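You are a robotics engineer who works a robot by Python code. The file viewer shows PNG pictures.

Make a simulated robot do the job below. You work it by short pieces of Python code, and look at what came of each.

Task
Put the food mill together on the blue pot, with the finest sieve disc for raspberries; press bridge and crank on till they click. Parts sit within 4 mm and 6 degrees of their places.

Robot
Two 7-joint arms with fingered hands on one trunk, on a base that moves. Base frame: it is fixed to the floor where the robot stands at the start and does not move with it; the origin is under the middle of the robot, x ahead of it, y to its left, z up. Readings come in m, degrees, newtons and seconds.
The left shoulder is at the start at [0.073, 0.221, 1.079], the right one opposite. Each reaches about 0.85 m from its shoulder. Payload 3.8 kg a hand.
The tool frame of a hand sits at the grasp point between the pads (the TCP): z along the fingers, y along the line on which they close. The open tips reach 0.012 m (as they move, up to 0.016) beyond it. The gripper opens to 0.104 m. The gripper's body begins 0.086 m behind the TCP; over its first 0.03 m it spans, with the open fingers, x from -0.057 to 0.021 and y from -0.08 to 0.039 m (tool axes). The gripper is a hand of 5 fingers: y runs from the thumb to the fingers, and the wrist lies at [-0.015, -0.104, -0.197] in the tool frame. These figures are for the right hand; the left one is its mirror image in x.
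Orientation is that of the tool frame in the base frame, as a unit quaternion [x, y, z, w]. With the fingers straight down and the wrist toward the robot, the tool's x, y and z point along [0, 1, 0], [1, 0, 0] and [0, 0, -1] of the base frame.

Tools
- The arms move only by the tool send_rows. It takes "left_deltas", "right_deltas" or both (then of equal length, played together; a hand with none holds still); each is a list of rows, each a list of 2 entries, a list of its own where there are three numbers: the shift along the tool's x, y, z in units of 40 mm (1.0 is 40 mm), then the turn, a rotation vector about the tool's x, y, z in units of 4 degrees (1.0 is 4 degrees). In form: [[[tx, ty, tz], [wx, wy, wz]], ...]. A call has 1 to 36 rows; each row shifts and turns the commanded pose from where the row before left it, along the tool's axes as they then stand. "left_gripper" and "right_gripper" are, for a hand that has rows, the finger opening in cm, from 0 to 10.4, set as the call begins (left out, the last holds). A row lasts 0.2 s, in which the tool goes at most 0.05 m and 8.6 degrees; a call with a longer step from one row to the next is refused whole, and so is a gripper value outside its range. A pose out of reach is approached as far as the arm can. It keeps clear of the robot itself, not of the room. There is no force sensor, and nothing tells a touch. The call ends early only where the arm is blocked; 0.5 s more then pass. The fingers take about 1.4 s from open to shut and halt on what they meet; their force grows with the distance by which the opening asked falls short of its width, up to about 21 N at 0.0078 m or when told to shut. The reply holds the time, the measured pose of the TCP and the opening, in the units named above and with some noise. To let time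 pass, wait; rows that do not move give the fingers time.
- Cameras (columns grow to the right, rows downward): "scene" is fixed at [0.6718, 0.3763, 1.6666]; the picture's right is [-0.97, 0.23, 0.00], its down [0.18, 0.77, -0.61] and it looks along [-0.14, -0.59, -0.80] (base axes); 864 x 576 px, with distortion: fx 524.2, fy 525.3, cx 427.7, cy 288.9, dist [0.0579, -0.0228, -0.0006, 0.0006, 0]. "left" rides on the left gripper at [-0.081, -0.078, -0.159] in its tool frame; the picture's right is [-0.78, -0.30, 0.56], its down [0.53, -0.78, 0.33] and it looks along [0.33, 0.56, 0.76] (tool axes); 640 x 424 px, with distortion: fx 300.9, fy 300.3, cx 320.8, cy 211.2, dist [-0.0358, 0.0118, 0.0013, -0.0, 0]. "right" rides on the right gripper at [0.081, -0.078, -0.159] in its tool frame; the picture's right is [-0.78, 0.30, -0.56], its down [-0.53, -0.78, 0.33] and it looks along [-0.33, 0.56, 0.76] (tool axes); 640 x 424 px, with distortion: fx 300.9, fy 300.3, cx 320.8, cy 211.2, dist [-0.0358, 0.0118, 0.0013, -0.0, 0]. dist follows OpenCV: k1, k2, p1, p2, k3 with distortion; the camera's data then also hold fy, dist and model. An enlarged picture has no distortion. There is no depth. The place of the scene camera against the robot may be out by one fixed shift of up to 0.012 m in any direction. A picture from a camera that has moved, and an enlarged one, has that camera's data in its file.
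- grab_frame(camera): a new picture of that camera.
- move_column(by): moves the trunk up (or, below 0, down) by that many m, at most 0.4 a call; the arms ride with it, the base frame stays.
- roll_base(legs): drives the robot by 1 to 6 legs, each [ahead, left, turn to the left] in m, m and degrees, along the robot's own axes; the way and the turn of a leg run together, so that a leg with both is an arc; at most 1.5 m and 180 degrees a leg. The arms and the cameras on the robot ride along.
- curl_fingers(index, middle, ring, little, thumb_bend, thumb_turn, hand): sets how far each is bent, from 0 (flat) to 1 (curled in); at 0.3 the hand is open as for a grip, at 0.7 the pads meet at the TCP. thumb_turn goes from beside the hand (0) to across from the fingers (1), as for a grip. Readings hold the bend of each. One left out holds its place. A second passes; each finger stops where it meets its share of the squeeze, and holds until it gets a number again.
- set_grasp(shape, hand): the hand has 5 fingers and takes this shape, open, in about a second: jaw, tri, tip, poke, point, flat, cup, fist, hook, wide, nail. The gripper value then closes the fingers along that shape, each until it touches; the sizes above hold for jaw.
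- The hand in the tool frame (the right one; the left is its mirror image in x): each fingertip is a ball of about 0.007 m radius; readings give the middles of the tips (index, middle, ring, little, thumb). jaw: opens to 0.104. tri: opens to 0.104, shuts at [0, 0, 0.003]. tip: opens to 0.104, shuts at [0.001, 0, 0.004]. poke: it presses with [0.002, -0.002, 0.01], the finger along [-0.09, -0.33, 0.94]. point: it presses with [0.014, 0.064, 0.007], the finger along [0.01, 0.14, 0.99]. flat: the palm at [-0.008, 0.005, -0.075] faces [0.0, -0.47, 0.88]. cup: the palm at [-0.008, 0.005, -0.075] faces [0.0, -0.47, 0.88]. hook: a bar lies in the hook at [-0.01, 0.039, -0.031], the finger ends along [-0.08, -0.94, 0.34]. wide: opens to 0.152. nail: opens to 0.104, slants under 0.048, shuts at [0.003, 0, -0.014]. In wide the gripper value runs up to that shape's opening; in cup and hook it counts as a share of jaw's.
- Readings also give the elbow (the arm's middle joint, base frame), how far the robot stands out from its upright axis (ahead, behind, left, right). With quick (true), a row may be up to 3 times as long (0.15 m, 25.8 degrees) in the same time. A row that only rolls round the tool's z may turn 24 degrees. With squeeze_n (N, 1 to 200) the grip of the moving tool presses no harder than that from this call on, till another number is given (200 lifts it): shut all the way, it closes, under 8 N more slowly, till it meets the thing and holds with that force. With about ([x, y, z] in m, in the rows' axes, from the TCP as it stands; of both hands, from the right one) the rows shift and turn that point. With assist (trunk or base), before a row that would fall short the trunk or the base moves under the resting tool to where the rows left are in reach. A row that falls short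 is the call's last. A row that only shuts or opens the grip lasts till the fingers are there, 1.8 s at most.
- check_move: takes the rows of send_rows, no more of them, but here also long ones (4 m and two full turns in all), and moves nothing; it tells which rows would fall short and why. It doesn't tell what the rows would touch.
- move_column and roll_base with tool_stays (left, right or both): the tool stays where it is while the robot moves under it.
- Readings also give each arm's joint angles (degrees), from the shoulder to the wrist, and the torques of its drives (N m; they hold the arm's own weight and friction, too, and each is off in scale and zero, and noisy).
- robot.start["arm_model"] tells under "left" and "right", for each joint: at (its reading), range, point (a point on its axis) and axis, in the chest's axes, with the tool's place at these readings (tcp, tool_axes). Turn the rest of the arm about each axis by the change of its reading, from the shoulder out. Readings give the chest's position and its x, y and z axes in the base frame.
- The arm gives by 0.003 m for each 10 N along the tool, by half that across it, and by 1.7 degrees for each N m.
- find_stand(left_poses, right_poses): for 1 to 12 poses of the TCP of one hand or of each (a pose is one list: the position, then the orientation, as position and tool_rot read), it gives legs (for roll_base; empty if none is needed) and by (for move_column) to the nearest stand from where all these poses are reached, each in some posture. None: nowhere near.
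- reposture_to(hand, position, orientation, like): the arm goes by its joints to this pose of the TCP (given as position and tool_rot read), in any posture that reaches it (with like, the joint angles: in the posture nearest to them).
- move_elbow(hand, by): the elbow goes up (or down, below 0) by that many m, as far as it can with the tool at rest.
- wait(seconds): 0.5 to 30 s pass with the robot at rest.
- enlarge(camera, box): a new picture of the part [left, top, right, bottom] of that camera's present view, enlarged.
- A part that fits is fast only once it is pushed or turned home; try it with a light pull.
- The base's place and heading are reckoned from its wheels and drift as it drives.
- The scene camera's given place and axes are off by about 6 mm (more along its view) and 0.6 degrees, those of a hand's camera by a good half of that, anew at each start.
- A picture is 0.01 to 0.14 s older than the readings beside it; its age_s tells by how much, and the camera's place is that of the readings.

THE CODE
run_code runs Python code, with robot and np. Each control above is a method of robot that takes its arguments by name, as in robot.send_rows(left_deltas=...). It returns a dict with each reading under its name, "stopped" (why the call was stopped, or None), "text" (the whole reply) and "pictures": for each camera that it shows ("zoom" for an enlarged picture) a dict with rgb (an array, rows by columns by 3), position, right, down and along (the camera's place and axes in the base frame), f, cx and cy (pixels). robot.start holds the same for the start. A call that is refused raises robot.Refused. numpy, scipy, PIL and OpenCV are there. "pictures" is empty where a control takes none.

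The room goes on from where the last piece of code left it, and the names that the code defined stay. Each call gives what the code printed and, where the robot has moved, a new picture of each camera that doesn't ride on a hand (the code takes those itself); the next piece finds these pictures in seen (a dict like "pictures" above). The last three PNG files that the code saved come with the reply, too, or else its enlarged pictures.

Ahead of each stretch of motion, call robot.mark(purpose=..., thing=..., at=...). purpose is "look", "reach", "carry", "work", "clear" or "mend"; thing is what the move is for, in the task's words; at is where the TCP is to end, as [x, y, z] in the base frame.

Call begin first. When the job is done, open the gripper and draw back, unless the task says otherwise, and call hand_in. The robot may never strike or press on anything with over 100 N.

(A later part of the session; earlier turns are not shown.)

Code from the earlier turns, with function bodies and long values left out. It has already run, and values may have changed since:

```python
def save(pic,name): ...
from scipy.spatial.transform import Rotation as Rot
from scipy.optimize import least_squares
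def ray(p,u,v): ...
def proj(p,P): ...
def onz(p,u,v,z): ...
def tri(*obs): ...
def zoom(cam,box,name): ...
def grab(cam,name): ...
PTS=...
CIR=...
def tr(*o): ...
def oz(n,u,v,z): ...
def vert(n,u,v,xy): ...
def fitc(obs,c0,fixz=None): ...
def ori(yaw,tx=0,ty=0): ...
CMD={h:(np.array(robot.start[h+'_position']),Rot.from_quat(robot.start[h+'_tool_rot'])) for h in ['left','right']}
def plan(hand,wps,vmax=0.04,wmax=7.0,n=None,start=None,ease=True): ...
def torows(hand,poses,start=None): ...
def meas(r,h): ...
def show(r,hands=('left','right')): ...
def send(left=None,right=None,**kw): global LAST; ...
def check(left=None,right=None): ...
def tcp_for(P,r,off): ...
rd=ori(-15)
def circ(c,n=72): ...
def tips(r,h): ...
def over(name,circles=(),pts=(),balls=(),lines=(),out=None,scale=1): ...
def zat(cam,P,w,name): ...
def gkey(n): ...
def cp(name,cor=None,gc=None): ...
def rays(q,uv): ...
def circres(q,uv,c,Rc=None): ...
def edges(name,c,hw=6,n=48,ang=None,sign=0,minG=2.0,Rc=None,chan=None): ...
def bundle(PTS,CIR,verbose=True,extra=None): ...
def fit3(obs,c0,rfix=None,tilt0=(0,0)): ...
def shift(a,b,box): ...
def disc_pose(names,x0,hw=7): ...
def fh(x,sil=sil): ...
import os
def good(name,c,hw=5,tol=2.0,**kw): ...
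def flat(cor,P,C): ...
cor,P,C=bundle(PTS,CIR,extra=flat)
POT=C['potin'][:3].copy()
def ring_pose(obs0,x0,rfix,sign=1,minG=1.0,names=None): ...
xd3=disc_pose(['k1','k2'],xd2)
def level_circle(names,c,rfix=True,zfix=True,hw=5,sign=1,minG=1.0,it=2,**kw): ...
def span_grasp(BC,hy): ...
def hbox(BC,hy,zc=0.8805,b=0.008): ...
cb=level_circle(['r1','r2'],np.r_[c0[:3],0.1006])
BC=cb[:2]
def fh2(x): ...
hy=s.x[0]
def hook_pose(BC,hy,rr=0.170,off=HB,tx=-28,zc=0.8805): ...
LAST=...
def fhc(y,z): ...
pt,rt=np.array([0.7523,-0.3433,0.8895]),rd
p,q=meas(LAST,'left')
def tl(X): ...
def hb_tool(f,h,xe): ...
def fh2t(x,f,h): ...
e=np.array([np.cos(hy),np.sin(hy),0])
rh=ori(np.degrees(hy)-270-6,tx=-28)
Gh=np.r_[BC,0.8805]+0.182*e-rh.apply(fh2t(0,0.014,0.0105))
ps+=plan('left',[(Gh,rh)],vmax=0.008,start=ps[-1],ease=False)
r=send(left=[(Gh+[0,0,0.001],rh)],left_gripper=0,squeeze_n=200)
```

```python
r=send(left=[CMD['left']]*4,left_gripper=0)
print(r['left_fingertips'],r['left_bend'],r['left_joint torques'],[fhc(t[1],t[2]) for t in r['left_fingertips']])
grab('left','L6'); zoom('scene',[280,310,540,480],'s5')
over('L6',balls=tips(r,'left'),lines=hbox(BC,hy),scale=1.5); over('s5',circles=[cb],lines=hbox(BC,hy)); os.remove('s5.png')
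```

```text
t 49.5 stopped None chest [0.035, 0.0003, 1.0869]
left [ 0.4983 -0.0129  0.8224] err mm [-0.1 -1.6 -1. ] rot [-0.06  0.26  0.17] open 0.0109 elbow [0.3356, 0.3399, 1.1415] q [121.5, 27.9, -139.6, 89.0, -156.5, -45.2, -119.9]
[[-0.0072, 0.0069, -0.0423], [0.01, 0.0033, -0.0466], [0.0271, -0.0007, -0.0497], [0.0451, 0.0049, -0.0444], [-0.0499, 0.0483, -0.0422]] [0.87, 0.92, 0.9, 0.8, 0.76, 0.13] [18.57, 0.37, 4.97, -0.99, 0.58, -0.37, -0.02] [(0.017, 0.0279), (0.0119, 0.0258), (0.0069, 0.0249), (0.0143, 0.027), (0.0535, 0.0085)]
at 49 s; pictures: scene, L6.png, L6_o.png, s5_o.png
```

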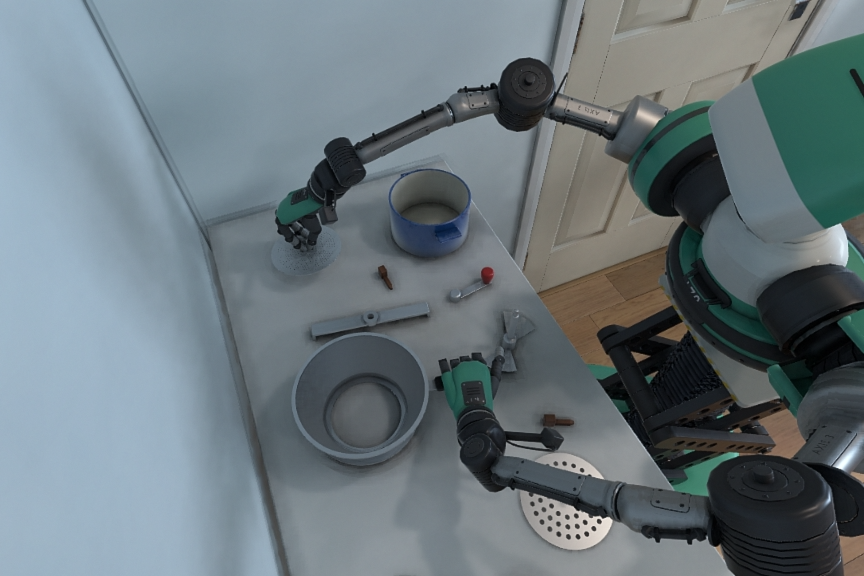

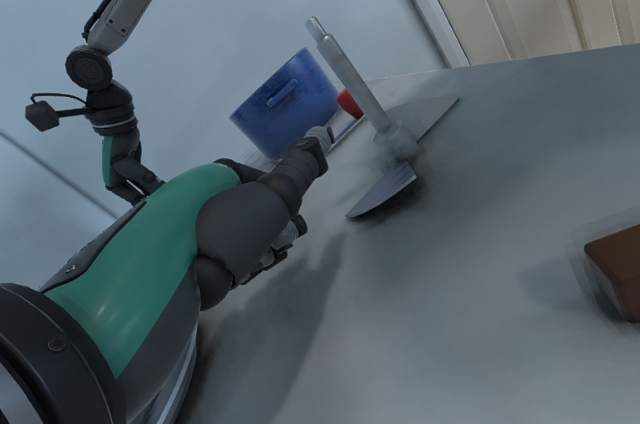

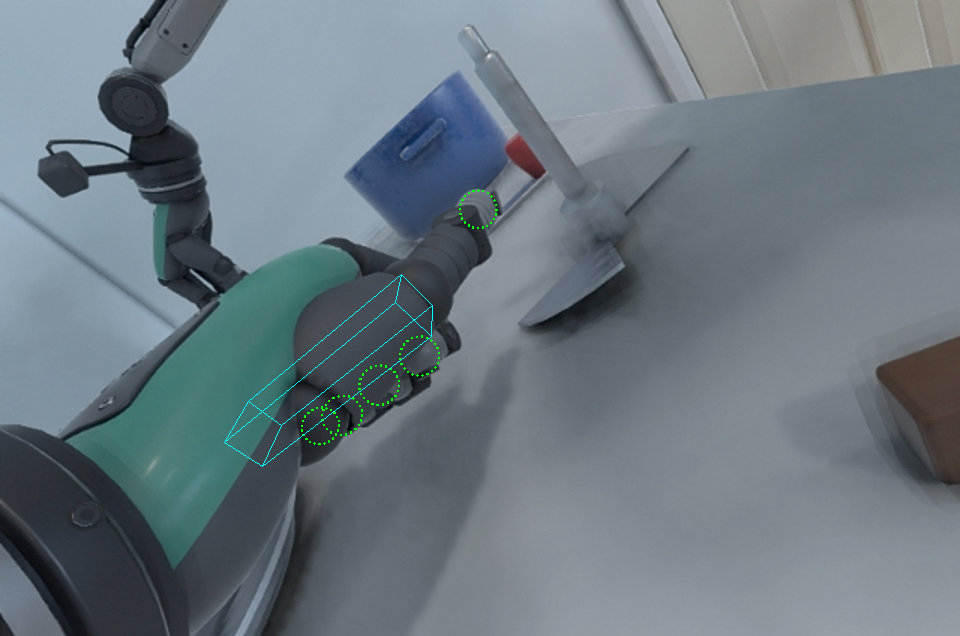

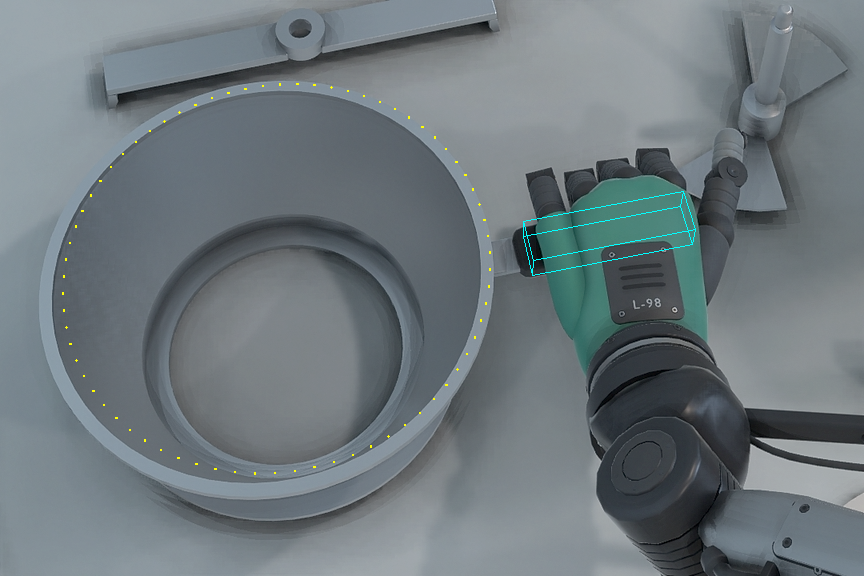

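```python
b0=C['bowlin']
hole=level_circle(['b3','f2','m2'],np.r_[b0[:2],0.823,0.0592],rfix=False,zfix=False,sign=1,hw=5,minG=1.0)
BM=[(0.0,0.1006,1),(hole[2]-b0[2],hole[3],1),(0.0,0.1066,0)]
def bowl_fit(names,x,it=3,hw=5,parts=(0,1),verbose=True):
    x=np.array(x,float)
    def circs(x):
        Rc=Rot.from_rotvec([x[3],x[4],0]).as_matrix(); return Rc,[np.r_[x[:3]+Rc[:,2]*dz,rr] for dz,rr,_ in BM]
    for k in range(it):
        Rc,cs=circs(x)
        obs=[(n,i,edges(n,cs[i],hw=hw if k==0 else 3,n=90,sign=BM[i][2],minG=1.0,Rc=Rc)) for n in names for i in parts]; obs=[o for o in obs if len(o[2])>3]; Q={n:cp(n) for n in names}
        def f(x):
            Rc,cs=circs(x); return np.concatenate([circres(Q[n],uv,cs[i],Rc) for n,i,uv in obs])
        s=least_squares(f,x,x_scale=[1e-3]*3+[.01]*2,loss='cauchy',f_scale=0.8); x=s.x
    n_=Rot.from_rotvec([x[3],x[4],0]).apply([0,0,1]); base=x[:3]-0.093*n_
    if verbose: print('rim',x[:3],'tilt',np.degrees(x[3:]).round(1),'base',base,'lowest',round(base[2]-0.076*np.hypot(*n_[:2]),4),'res',np.median(np.abs(s.fun)).round(2),[(n,i,len(u)) for n,i,u in obs])
    return x
def bowl_init(obs,x):
    def f(x):
        Rc=Rot.from_rotvec([x[3],x[4],0]).as_matrix()
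        return np.concatenate([circres(cp(n),uv,np.r_[x[:3]+Rc[:,2]*BM[i][0],BM[i][1]],Rc) for n,i,uv in obs])
    return least_squares(f,x,x_scale=[1e-3]*3+[.01]*2).x
def bowl_over(name,x,**kw):
    Rc=Rot.from_rotvec([x[3],x[4],0]).as_matrix(); a=np.linspace(0,2*np.pi,73); E=np.c_[np.cos(a),np.sin(a),0*a]@Rc.T
    over(name,lines=[x[:3]+Rc[:,2]*dz+rr*E for dz,rr,_ in BM[:2]],**kw)
print('check level'); bowl_fit(['r2'],np.r_[cb[:3],0,0])
x0=bowl_init([('s5',0,[(53,305),(285,92),(481,265),(250,485)]),('s5',1,[(170,360),(295,248),(402,345),(280,465)])],np.r_[cb[:3],0,0]); xb=bowl_fit(['s5'],x0)
robot.mark(purpose='carry',thing='food mill bowl',at=[0.31,-0.35,0.91])
r=send(left=plan('left',[(CMD['left'][0]+[0,0,0.03],rh)],vmax=0.01))
print(r['left_fingertips'],r['left_bend'],r['left_joint torques'],[fhc(t[1],t[2]) for t in r['left_fingertips']])
zoom('scene',[270,300,530,473],'t1'); grab('left','L7')
```

```text
level circle [0.6989 0.0102 0.8244 0.0597] med res 0.01 {'b3': 90, 'f2': 90, 'm2': 82}
check level
rim [0.6824 0.0004 0.914 ] tilt [ 0. -0.] base [0.6825 0.0005 0.821 ] lowest 0.8209 res 0.01 [('r2', 0, 79), ('r2', 1, 90)]
rim [0.6881 0.0033 0.9143] tilt [0.1 0.1] base [0.6879 0.0034 0.8213] lowest 0.8211 res 0.01 [('s5', 0, 90), ('s5', 1, 90)]
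t 51.2 stopped None chest [0.0355, 0.0003, 1.0869]
left [ 0.4999 -0.0124  0.8529] err mm [ 1.5 -1.1 -0.5] rot [0.17 0.36 0.14] open 0.0062 elbow [0.3268, 0.3429, 1.161] q [126.0, 28.4, -139.9, 91.0, -156.8, -45.9, -116.5]
[[-0.0069, 0.0037, -0.0515], [0.01, 0.0005, -0.0518], [0.0267, -0.003, -0.0523], [0.0438, 0.0035, -0.0468], [-0.0499, 0.0483, -0.0422]] [0.94, 0.96, 0.92, 0.83, 0.76, 0.13] [20.21, 0.61, 5.74, -1.31, 0.6, -0.47, -0.72] [(0.0099, 0.0213), (0.0069, 0.0225), (0.0036, 0.0237), (0.0119, 0.0255), (0.0535, 0.0085)]
at 51 s; pictures: scene, t1.png, L7.png
```

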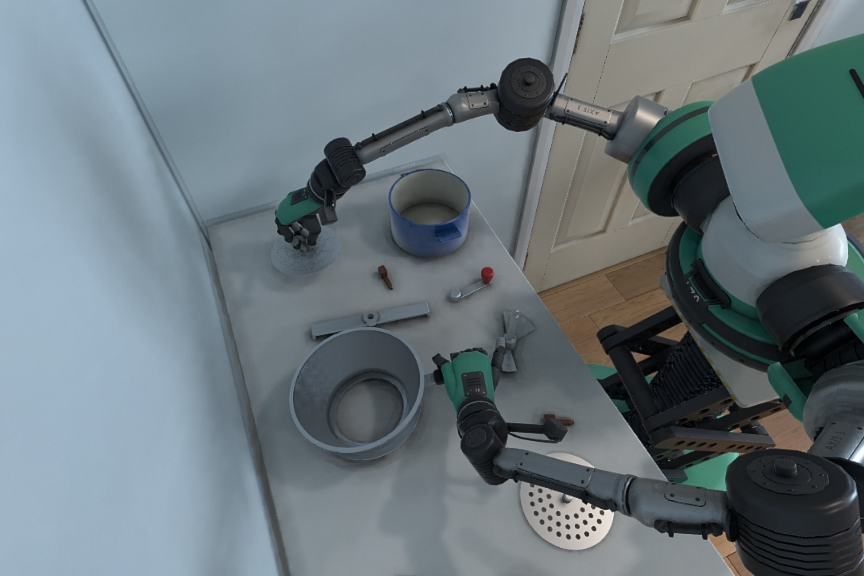

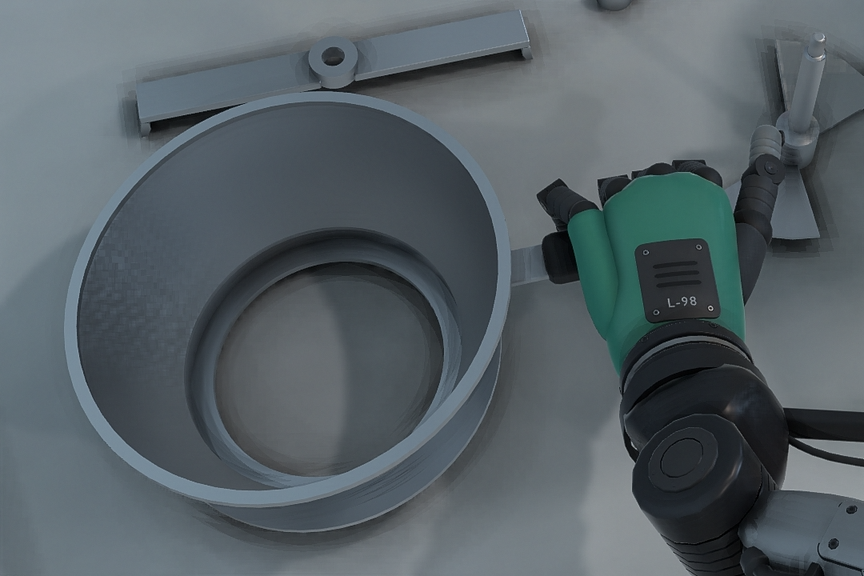

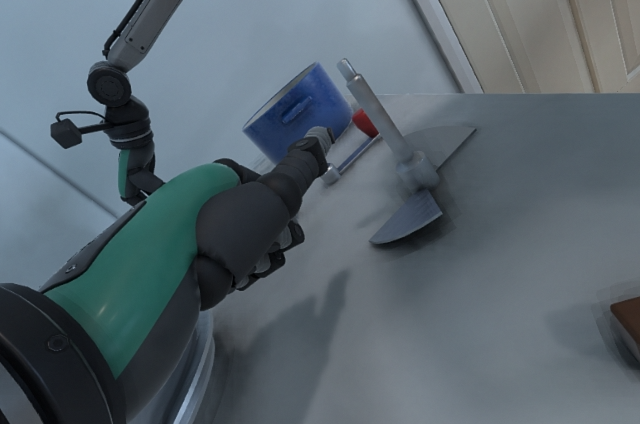

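```python
x0=bowl_init([('t1',0,[(77,315),(335,102),(497,245),(265,490)]),('t1',1,[(215,385),(350,262),(443,345),(310,477)])],np.r_[cb[:3],0,0]); xb=bowl_fit(['t1'],x0)
zoom('scene',[415,335,505,405],'t2'); zoom('left',[190,180,330,320],'t3')
```

```text
rim [ 0.693  -0.0035  0.9229] tilt [2.6 7.2] base [0.6813 0.0007 0.8307] lowest 0.8206 res 0.02 [('t1', 0, 89), ('t1', 1, 69)]
at 51 s; pictures: t2.png, t3.png
```

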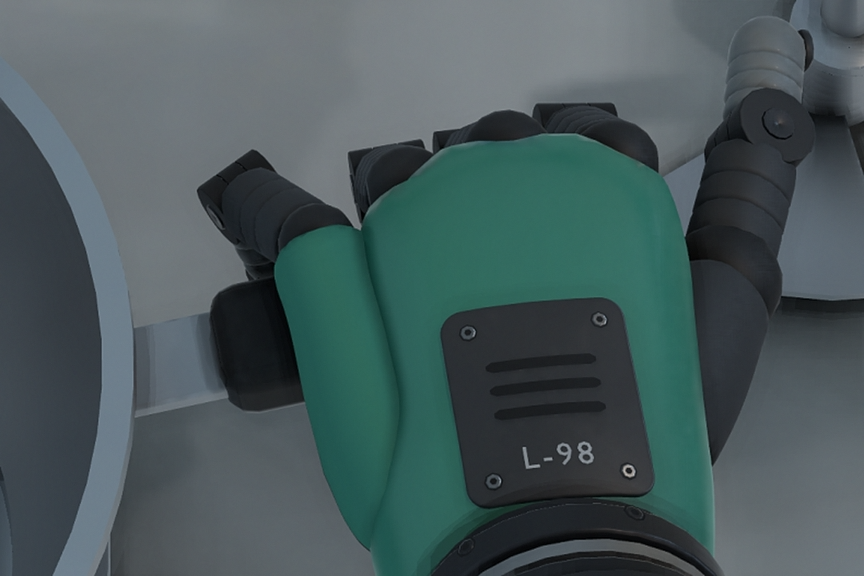

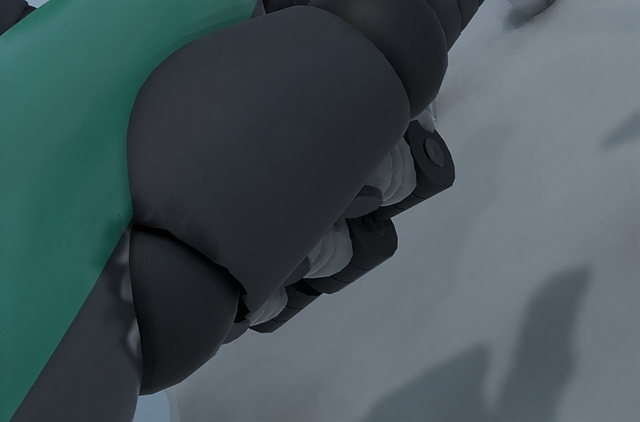

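```python
r=send(left=plan('left',[(CMD['left'][0]+[0,0,0.02],rh)],vmax=0.01))
print(r['left_fingertips'],r['left_bend'],r['left_joint torques'],[fhc(t[1],t[2]) for t in r['left_fingertips']])
zoom('scene',[270,300,530,473],'t4')
```

```text
t 53.3 stopped None chest [0.0355, 0.0003, 1.0869]
left [ 0.4991 -0.0121  0.8723] err mm [ 0.7 -0.8 -1.1] rot [ 0.06  0.28 -0.19] open 0.0049 elbow [0.3229, 0.3421, 1.1754] q [128.8, 28.7, -140.0, 92.0, -157.1, -46.6, -114.5]
[[-0.0067, 0.0026, -0.0541], [0.0095, -0.0012, -0.0541], [0.0271, -0.0052, -0.0541], [0.0441, 0.0012, -0.0482], [-0.0499, 0.0483, -0.0422]] [0.96, 0.98, 0.94, 0.85, 0.76, 0.13] [19.83, -0.35, 6.08, -2.19, 0.57, -0.34, -0.87] [(0.0077, 0.0195), (0.0044, 0.0213), (0.0008, 0.0232), (0.0093, 0.0254), (0.0535, 0.0085)]
at 53 s; pictures: scene, t4.png
```

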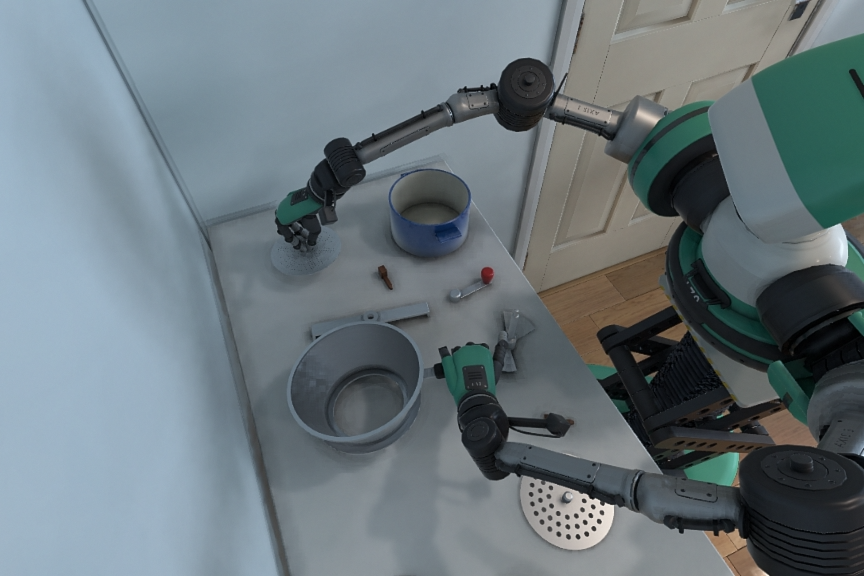

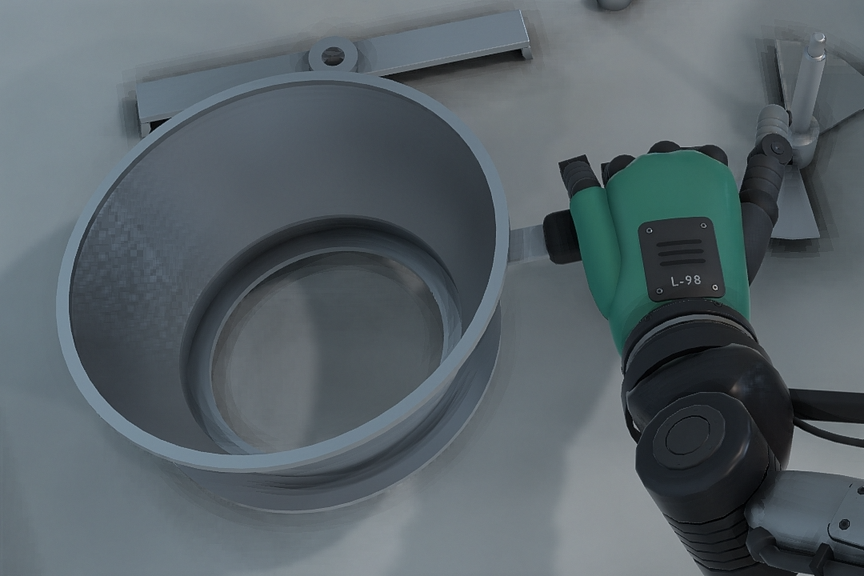

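```python
x0=bowl_init([('t4',0,[(70,305),(335,81),(495,225),(245,455)]),('t4',1,[(212,375),(350,252),(444,325),(250,453)])],xb); xb2=bowl_fit(['t4'],x0)
zoom('scene',[415,330,505,400],'t5')
zoom('right',[110,120,450,400],'k1'); zoom('scene',[255,200,363,282],'k2')
xd4=disc_pose(['k1','k2'],xd3); os.remove('k2.png')
```

```text
rim [ 0.692  -0.0073  0.9439] tilt [7.8 7.5] base [0.68   0.0052 0.8526] lowest 0.8384 res 0.71 [('t4', 0, 89), ('t4', 1, 66)]
circle [ 0.748  -0.3502  0.8726  0.0702] tilt deg [2.2 2.6] sd [0.2 0.3 0.5 0.1] [0.5 0.4] rms 0.67
circle [ 0.7481 -0.35    0.8722  0.0702] tilt deg [2.8 3.1] sd [0.2 0.3 0.4 0.1] [0.4 0.4] rms 0.38
circle [ 0.7481 -0.3499  0.8721  0.0702] tilt deg [3.1 3.3] sd [0.2 0.3 0.4 0.1] [0.3 0.3] rms 0.29
in tool [-0.0053 -0.      0.0171] [-0.042   0.0683 -0.9968] {'k1': 69, 'k2': 27}
at 53 s; pictures: t5.png, k1.png
```

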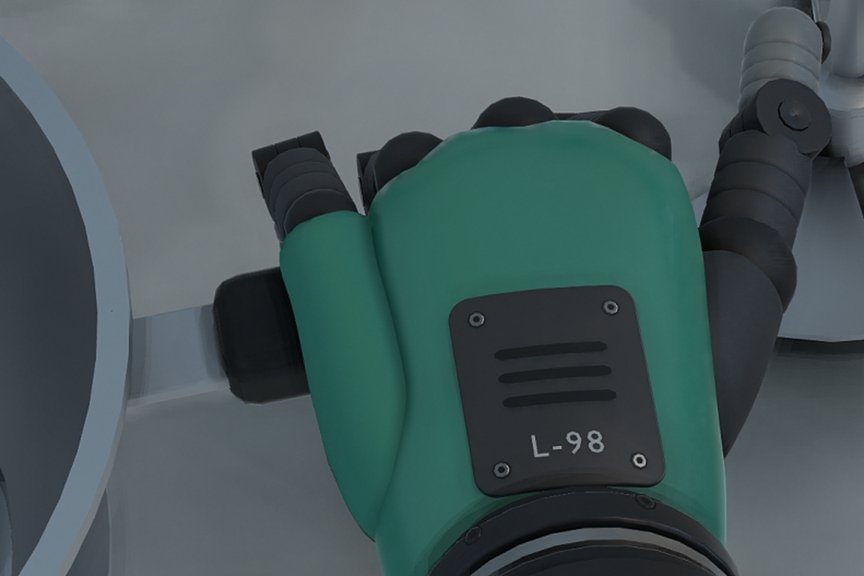

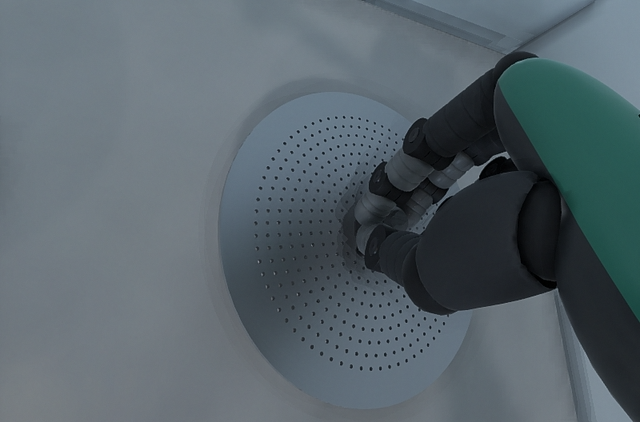

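```python
zoom('scene',[270,300,530,473],'t4')
xb2=bowl_fit(['t4'],xb2,hw=8,it=4); bowl_over('t4',xb2)
def in_hand(x,h='left',r=None):
    p,q=meas(r or LAST,h); Rb=Rot.from_rotvec([x[3],x[4],0]); n=Rb.apply([0,0,1])
    return q.inv().apply(x[:3]-0.093*n-p), q.inv().apply(n)
def place_pose(ct,nt,base,yaw_ref):
    # hand pose that has the held axis upright and the held point at base; yaw_ref: a rotation near the wanted one
    n=yaw_ref.apply(nt); ax=np.cross(n,[0,0,1.]); q=Rot.from_rotvec(ax/max(np.linalg.norm(ax),1e-9)*np.arcsin(np.linalg.norm(ax)))*yaw_ref
    return np.array(base)-q.apply(ct),q
ct,nt=in_hand(xb2); print(ct,nt)
for dy in (0,-20,-35):
    g,q=place_pose(ct,nt,[POT[0],POT[1],0.908],Rot.from_euler('z',dy,degrees=True)*rh)
    print(dy,g,'wrist',g+q.apply([0.015,-0.104,-0.197]),'cam',g+q.apply([-0.081,-0.078,-0.159]),'thumb',g+q.apply([-0.05,0.048,-0.042]))
```

```text
rim [ 0.6921 -0.0074  0.9439] tilt [7.8 7.5] base [0.68   0.0052 0.8526] lowest 0.8384 res 0.74 [('t4', 0, 89), ('t4', 1, 65)]
[ 0.1769 -0.0458 -0.003 ] [ 0.1423  0.5631 -0.814 ]
0 [ 0.2991 -0.4081  0.9062] wrist [ 0.3241 -0.2121  1.0101] cam [ 0.2267 -0.2432  0.9802] thumb [ 0.2393 -0.4163  0.9603]
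-20 [ 0.3043 -0.3449  0.9062] wrist [ 0.3949 -0.1692  1.0101] cam [ 0.2928 -0.1651  0.9802] thumb [ 0.2454 -0.3321  0.9603]
-35 [ 0.3224 -0.3007  0.9062] wrist [ 0.4553 -0.1545  1.0101] cam [ 0.3578 -0.1241  0.9802] thumb [ 0.2688 -0.2731  0.9603]
at 53 s; pictures: t4.png, t4_o.png
```

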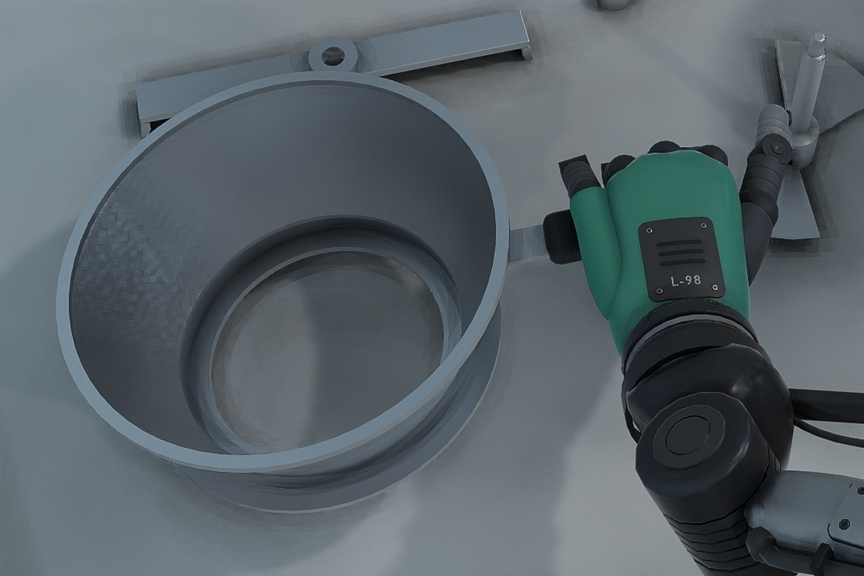

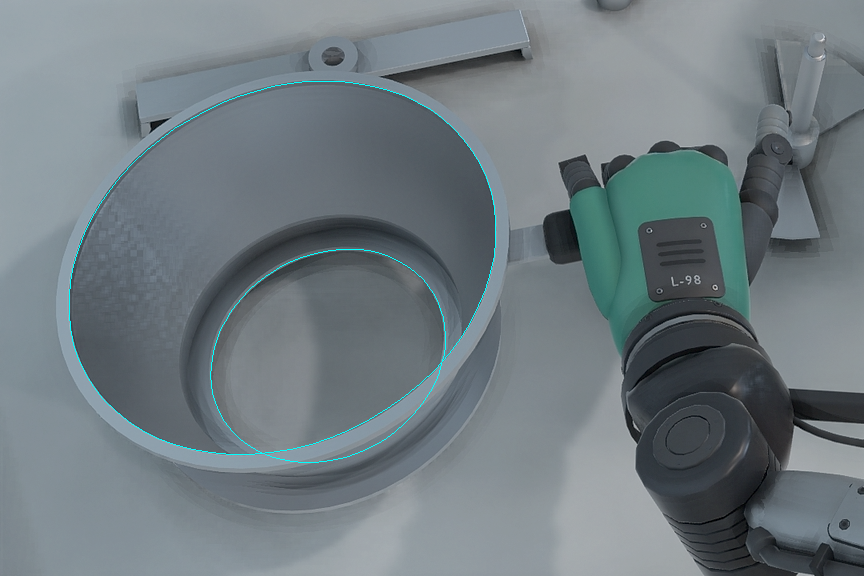

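```python
WAIT=np.array([0.43,-0.465,1.125]); rw=ori(0)
p0=CMD['right'][0]
ps=plan('right',[(p0+[-0.01,-0.005,0.07],None),([0.62,-0.40,1.07],ori(-8)),(WAIT,rw)],vmax=0.033)
r=check(right=ps)
if 'every row is in reach' in r:
    robot.mark(purpose='carry',thing='finest sieve disc',at=list(map(float,WAIT)))
    r=send(right=ps)
    print(r['right_fingertips'],r['left_fingertips'],r['left_bend'],r['left_joint torques'])
zoom('scene',[270,300,530,473],'t6'); grab('right','R3')
xb3=bowl_fit(['t6'],xb2,hw=10,it=4); bowl_over('t6',xb3); over('R3',circles=[C['potin'],C['potrim']],scale=1.5)
```

```text
every row is in reach
right fingertips at the last pose, as now bent (base frame): [[0.432, -0.459, 1.123], [0.441, -0.478, 1.122], [0.432, -0.492, 1.125], [0.433, -0.507, 1.138], [0.421, -0.465, 1.124]]
t 57.2 stopped None chest [0.0354, 0.0003, 1.0869]
right [ 0.4289 -0.4658  1.125 ] err mm [-1.1 -0.8  0. ] rot [-0.32  0.16  0.  ] open 0.0034 elbow [0.0919, -0.5128, 1.0927] q [-3.5, 88.7, 61.2, 102.3, 90.7, -97.9, 11.1]
[[0.0065, 0.002, 0.0028], [-0.0117, 0.0106, 0.0046], [-0.027, 0.0018, 0.0007], [-0.0418, 0.0034, -0.0124], [-0.0006, -0.009, 0.0017]] [[-0.0067, 0.0026, -0.0541], [0.0095, -0.0012, -0.0541], [0.0271, -0.0052, -0.0541], [0.0446, -0.0001, -0.0479], [-0.0499, 0.0483, -0.0422]] [0.96, 0.98, 0.94, 0.85, 0.76, 0.13] [20.07, 0.46, 5.29, -1.94, 0.57, -0.34, -0.72]
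rim [ 0.6925 -0.0066  0.9447] tilt [7.8 7.5] base [0.6803 0.0059 0.8534] lowest 0.8391 res 0.54 [('t6', 0, 89), ('t6', 1, 64)]
at 57 s; pictures: scene, R3.png, t6_o.png, R3_o.png
```

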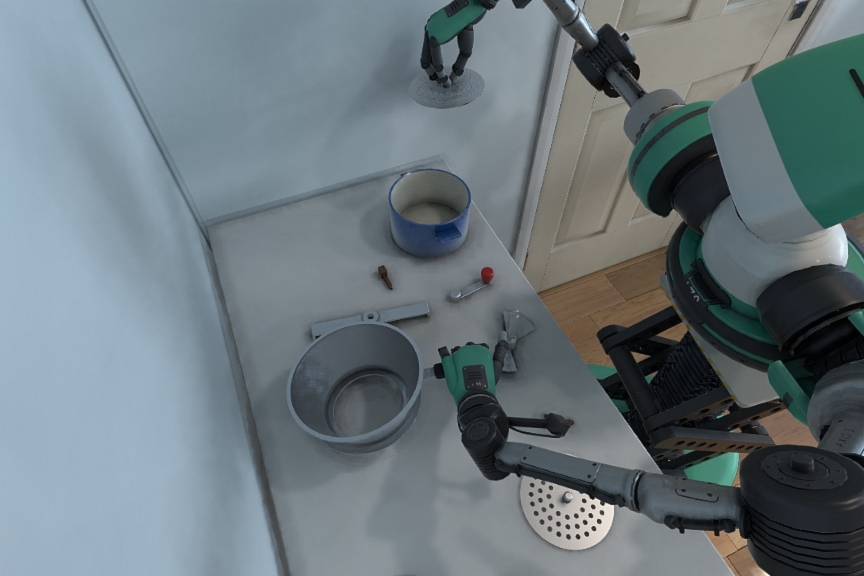

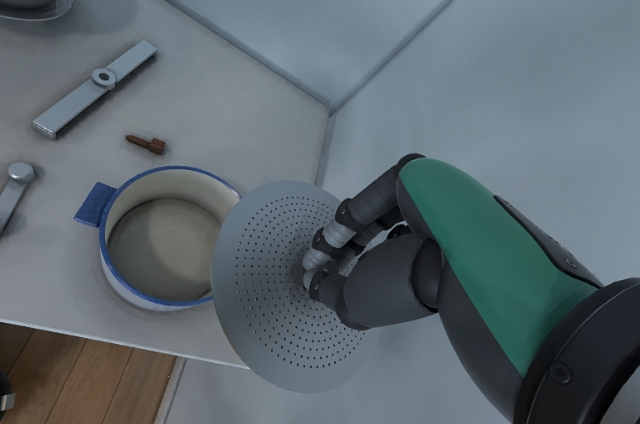

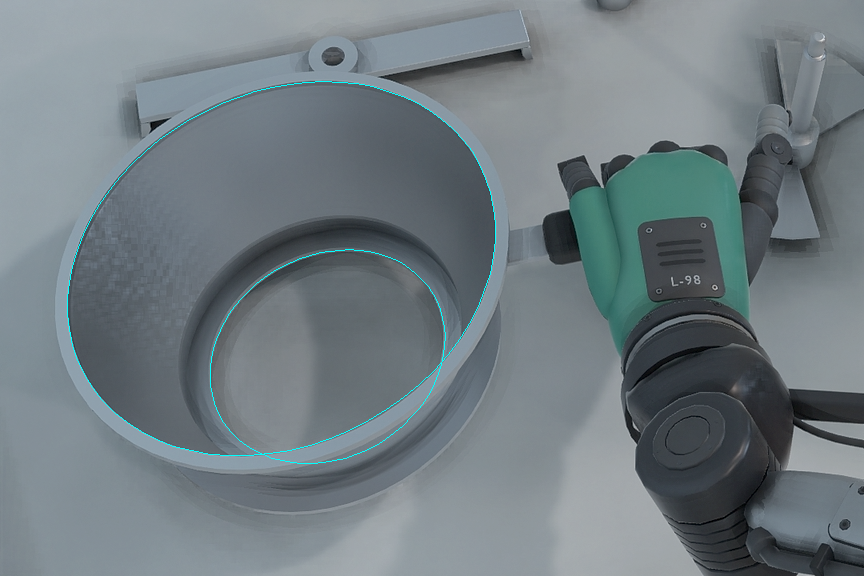

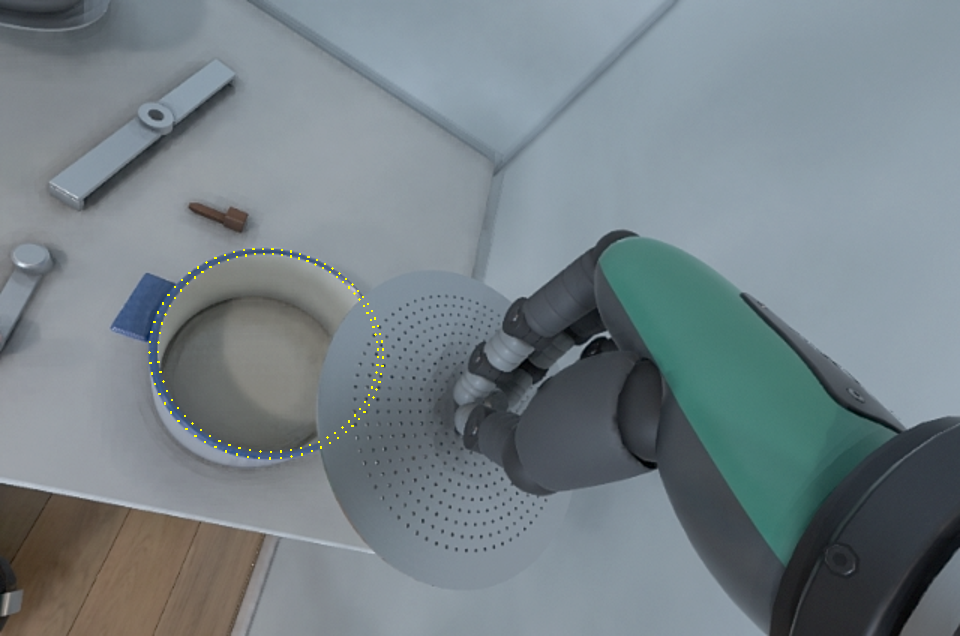

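```python
zoom('right',[65,150,275,320],'u1'); zoom('right',[20,25,180,150],'u2'); zoom('scene',[365,155,495,265],'u3'); zoom('right',[0,140,107,250],'u5'); zoom('left',[290,50,490,290],'u4')
over('u2',pts=[P[k] for k in ['bhub','bFR','bFL','bNR','bNL']]); over('u5',pts=[P['chub']]); over('u4',pts=[P['chub'],P['rA'],P['rB']])
```

```text
at 57 s; pictures: u2_o.png, u5_o.png, u4_o.png
```

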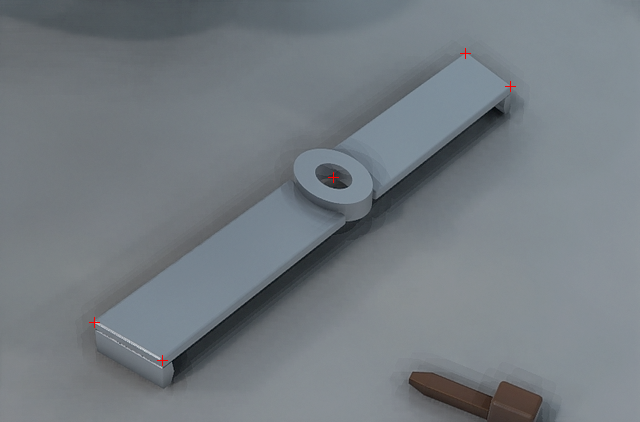

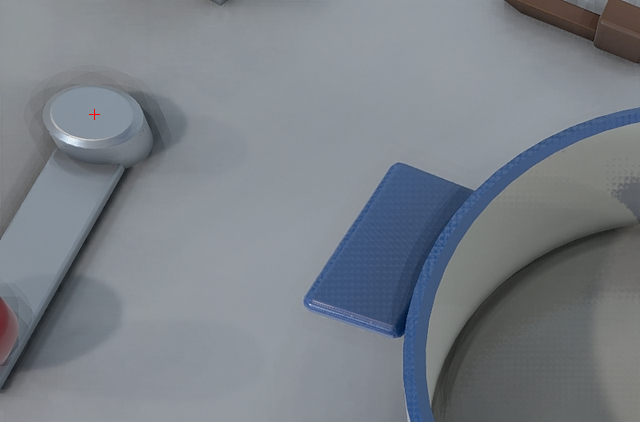

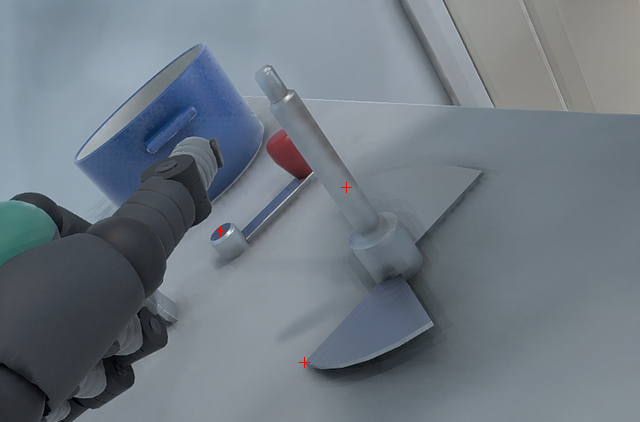

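```python
PTS['bhub']+=[('u2',333,176),('q3',391,154)]; PTS['chub']+=[('u5',94,113),('u4',222,232)]; PTS['rA']+=[('u4',307,362),('g1',214,487)]
PTS['rtop']=[('g1',442,161),('u4',263,70)]; PTS['rC']=[('g1',561,281),('u4',483,171)]; PTS['rD']=[('g1',442,547),('u4',433,324)]
for n in ['u1','u3']: CIR['potin'][1][n]=good(n,C['potin'],n=72,sign=1,minG=4,chan=[-1,0,1])
cor,P,C=bundle(PTS,CIR,extra=flat); POT=C['potin'][:3].copy()
ct,nt=in_hand(xb3)
def hand_at(base,dy): return place_pose(ct,nt,base,Rot.from_euler('z',dy,degrees=True)*rh)
g0,q0=hand_at([0.685,0.0,0.93],0); g1,q1=hand_at([0.66,-0.06,0.968],-3); g2,q2=hand_at([0.54,-0.30,0.968],-15); g3,q3=hand_at([POT[0],POT[1],0.945],-20); g4,q4=hand_at([POT[0],POT[1],0.908],-20)
print(CMD['left'][0],g0,g1,g2,g3)
ps=plan('left',[(g0,q0),(g1,q1),(g2,q2),(g3,q3)],vmax=0.028,wmax=4); print(len(ps))
r=check(left=ps+plan('left',[(g4,q4)],start=ps[-1]))
if 'every row is in reach' in r:
    robot.mark(purpose='carry',thing='food mill bowl',at=list(map(float,g4)))
    r=send(left=ps); print(r['left_fingertips'],r['left_bend'],r['left_joint torques'])
    zoom('scene',[350,100,520,260],'v1'); zoom('right',[30,40,370,340],'v2')
```

```text
rms 0.2620987637195332 big []
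scene [-0.19 -0.07  0.23] [ 5.1  9.7 -6.9]
left [ 0.07  0.07 -0.06] [ 4.  -1.7 -1.1]
right [-0.   -0.14  0.15] [-0.5  0.5  2.2]
bhub [ 0.6473 -0.1776  0.845 ] [0.5 0.4 0.9]
bFR [ 0.759  -0.1896  0.8384] [0.6 0.5 0.8]
bFL [ 0.7593 -0.166   0.838 ] [0.6 0.5 0.8]
bNR [ 0.5365 -0.189   0.8381] [0.4 0.5 0.8]
bNL [ 0.536  -0.1659  0.8381] [0.5 0.5 0.8]
pin [ 0.7542 -0.3482  0.8413] [0.4 0.5 0.8]
chub [ 0.4761 -0.1982  0.8383] [0.3 0.5 0.8]
rA [ 0.4674 -0.0494  0.8214] [0.4 0.5 0.8]
rB [ 0.3982 -0.1338  0.8377] [0.6 0.6 1.2]
rtop [ 0.4069 -0.0718  0.9316] [0.6 1.2 0.9]
rC [ 0.3476 -0.0914  0.8218] [1.  1.8 1.8]
rD [ 0.4163 -0.008   0.8371] [0.6 1.7 1.9]
disc [ 0.7543 -0.3484  0.8227  0.0704] [0.3 0.5 0.7 0.1]
bowlrim [0.6987 0.0101 0.9126 0.1069] [0.4 0.4 0.7 0.3]
potrim [ 0.481  -0.3916  0.9193  0.0845] [0.4 0.5 0.7 0.3]
bowlin [0.6989 0.0102 0.9129 0.1006] [0.3 0.4 0.6 0.2]
potin [ 0.481  -0.3916  0.9194  0.0799] [0.4 0.5 0.7 0.1]
[ 0.4984 -0.0113  0.8734] [ 0.5019 -0.0173  0.9293] [ 0.4763 -0.0677  0.9673] [ 0.3587 -0.2694  0.9673] [ 0.3031 -0.3453  0.9443]
20
every row is in reach
left fingertips at the last pose, as now bent (base frame): [[0.304, -0.315, 0.951], [0.322, -0.319, 0.951], [0.338, -0.325, 0.952], [0.35, -0.339, 0.952], [0.245, -0.334, 0.961]]
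t 61.6 stopped None chest [0.0352, -0.0001, 1.0867]
left [ 0.3037 -0.3465  0.9437] err mm [ 0.6 -1.2 -0.6] rot [0.53 0.16 0.26] open 0.0043 elbow [0.3452, 0.1346, 1.1573] q [121.4, -11.4, -111.6, 82.3, -156.5, -27.0, -108.8]
[[-0.0064, 0.0016, -0.054], [0.0097, -0.0034, -0.0544], [0.0253, -0.0064, -0.0548], [0.0433, -0.0018, -0.0495], [-0.0499, 0.0483, -0.0422]] [0.97, 0.99, 0.95, 0.86, 0.76, 0.13] [15.97, 4.55, 6.57, -2.0, 0.28, 0.01, -0.88]
at 62 s; pictures: scene, v1.png, v2.png
```

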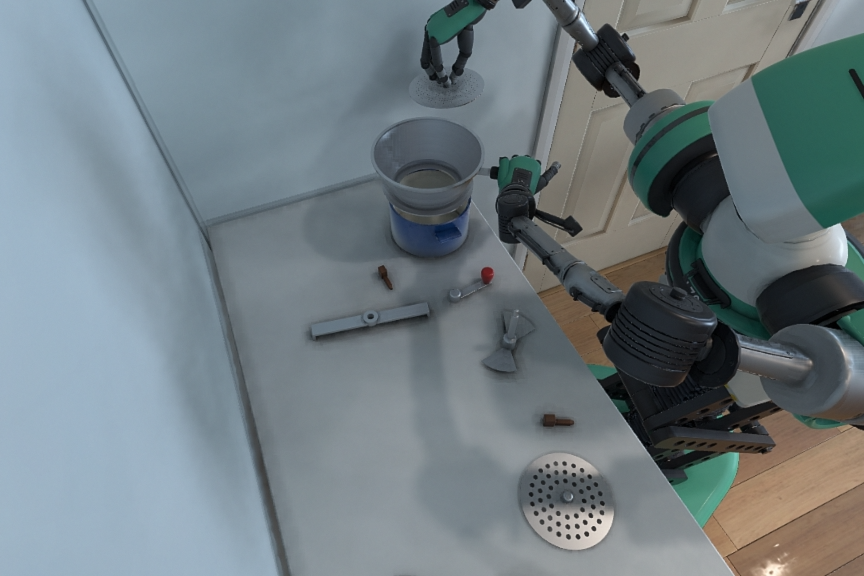

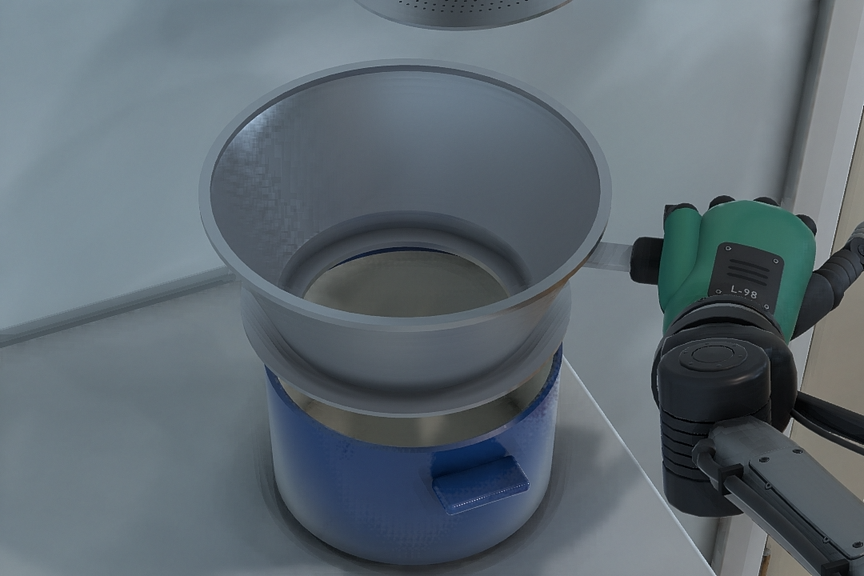

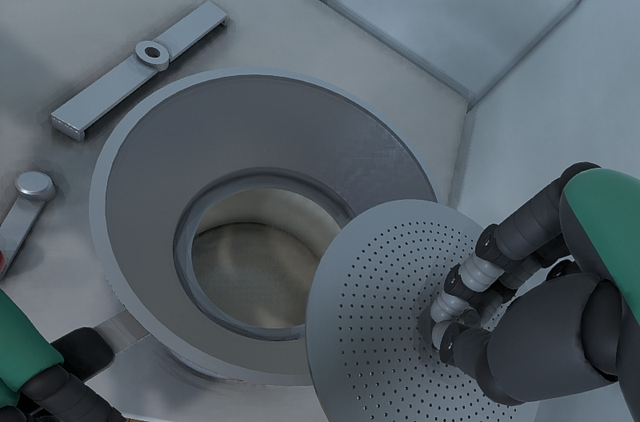

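```python
BM[1]=(BM[1][0],BM[1][1],0)
x0=bowl_init([('v1',0,[(211,190),(410,66),(600,190),(400,318)]),('v1',1,[(410,248),(320,274),(500,282)]),('v2',0,[(105,205),(255,75),(160,322),(380,124)]),('v2',1,[(192,250),(262,187),(268,328)])],np.r_[POT[:2],1.038,0,0])
print(x0[:3],np.degrees(x0[3:]))
xb=bowl_fit(['v1','v2'],x0,hw=3); bowl_over('v1',xb,circles=[C['potrim']]); bowl_over('v2',xb); print(POT)
bowl_fit(['v1'],xb,hw=3); bowl_fit(['v2'],xb,hw=3)
```

```text
[ 0.4857 -0.3898  1.0324] [0.2399 0.1266]
rim [ 0.4861 -0.3894  1.0329] tilt [ 0.6 -0.1] base [ 0.4863 -0.3884  0.9399] lowest 0.9391 res 0.63 [('v1', 0, 59), ('v1', 1, 50), ('v2', 0, 82), ('v2', 1, 63)]
[ 0.481  -0.3916  0.9194]
rim [ 0.486  -0.3879  1.0341] tilt [ 0.8 -0. ] base [ 0.4861 -0.3866  0.9411] lowest 0.9401 res 0.48 [('v1', 0, 61), ('v1', 1, 50)]
rim [ 0.4861 -0.3894  1.0345] tilt [-0.3  0.4] base [ 0.4855 -0.3899  0.9415] lowest 0.9409 res 0.26 [('v2', 0, 79), ('v2', 1, 67)]
at 62 s; pictures: v1_o.png, v2_o.png
```

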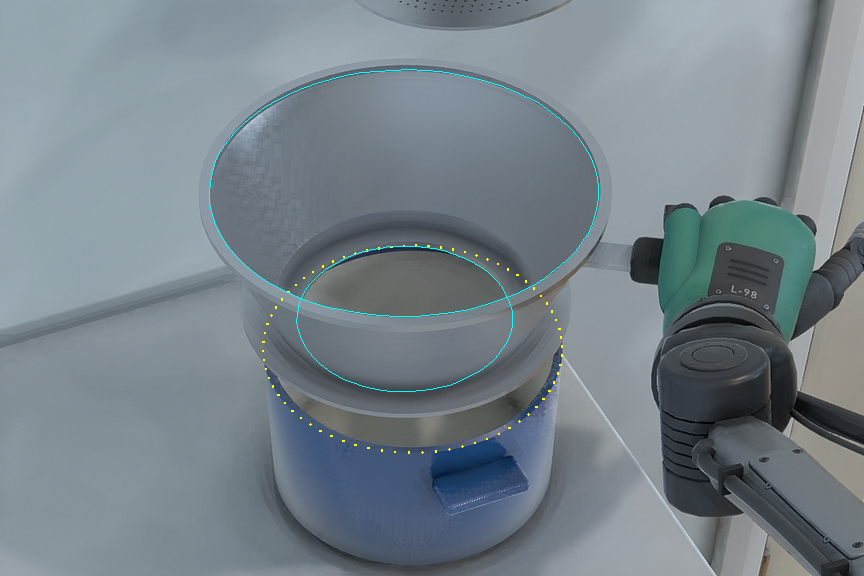

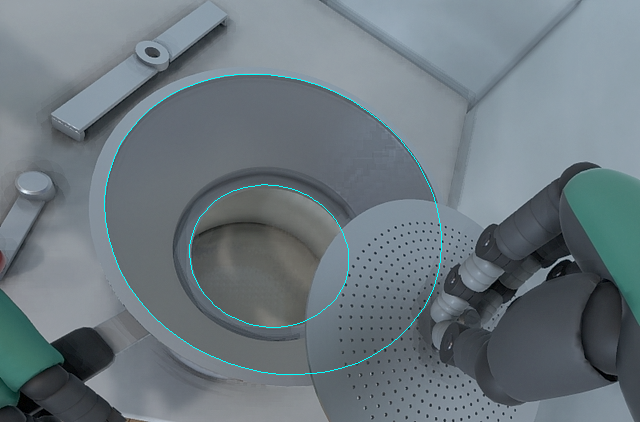

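```python
p0,q0=CMD['left']
d=np.array([POT[0]-0.4860,POT[1]+0.3891,0])
r=send(left=plan('left',[(p0+d+[0,0,-0.013],q0),(p0+d+[0,0,-0.027],q0)],vmax=0.007)); print(r['left_joint torques'])
zoom('scene',[350,110,520,260],'v3'); zoom('right',[30,40,370,340],'v4')
xb=bowl_fit(['v3','v4'],xb+np.r_[d[:2],-0.027,0,0],hw=4); bowl_fit(['v3'],xb,hw=3); bowl_fit(['v4'],xb,hw=3)
bowl_over('v3',xb,circles=[C['potrim']]); bowl_over('v4',xb)
```

```text
t 63.4 stopped None chest [0.0352, -0.0002, 1.0867]
left [ 0.2987 -0.3492  0.9158] err mm [ 0.6 -1.4 -1.5] rot [0.5  0.06 0.3 ] open 0.0043 elbow [0.3462, 0.1302, 1.1365] q [117.5, -12.2, -112.4, 82.0, -157.1, -25.4, -111.6]
[16.89, 3.62, 6.59, -1.62, 0.11, -0.16, -0.76]
rim [ 0.4805 -0.3925  1.0058] tilt [ 0.6 -0.2] base [ 0.4809 -0.3914  0.9128] lowest 0.9119 res 0.5 [('v3', 0, 59), ('v3', 1, 49), ('v4', 0, 78), ('v4', 1, 68)]
rim [ 0.4807 -0.3905  1.0075] tilt [ 0.8 -0.2] base [ 0.481  -0.3891  0.9146] lowest 0.9134 res 0.48 [('v3', 0, 61), ('v3', 1, 49)]
rim [ 0.4806 -0.3924  1.0073] tilt [-0.2  0.2] base [ 0.4803 -0.3928  0.9143] lowest 0.9139 res 0.22 [('v4', 0, 71), ('v4', 1, 68)]
at 63 s; pictures: scene, v4.png, v3_o.png, v4_o.png
```

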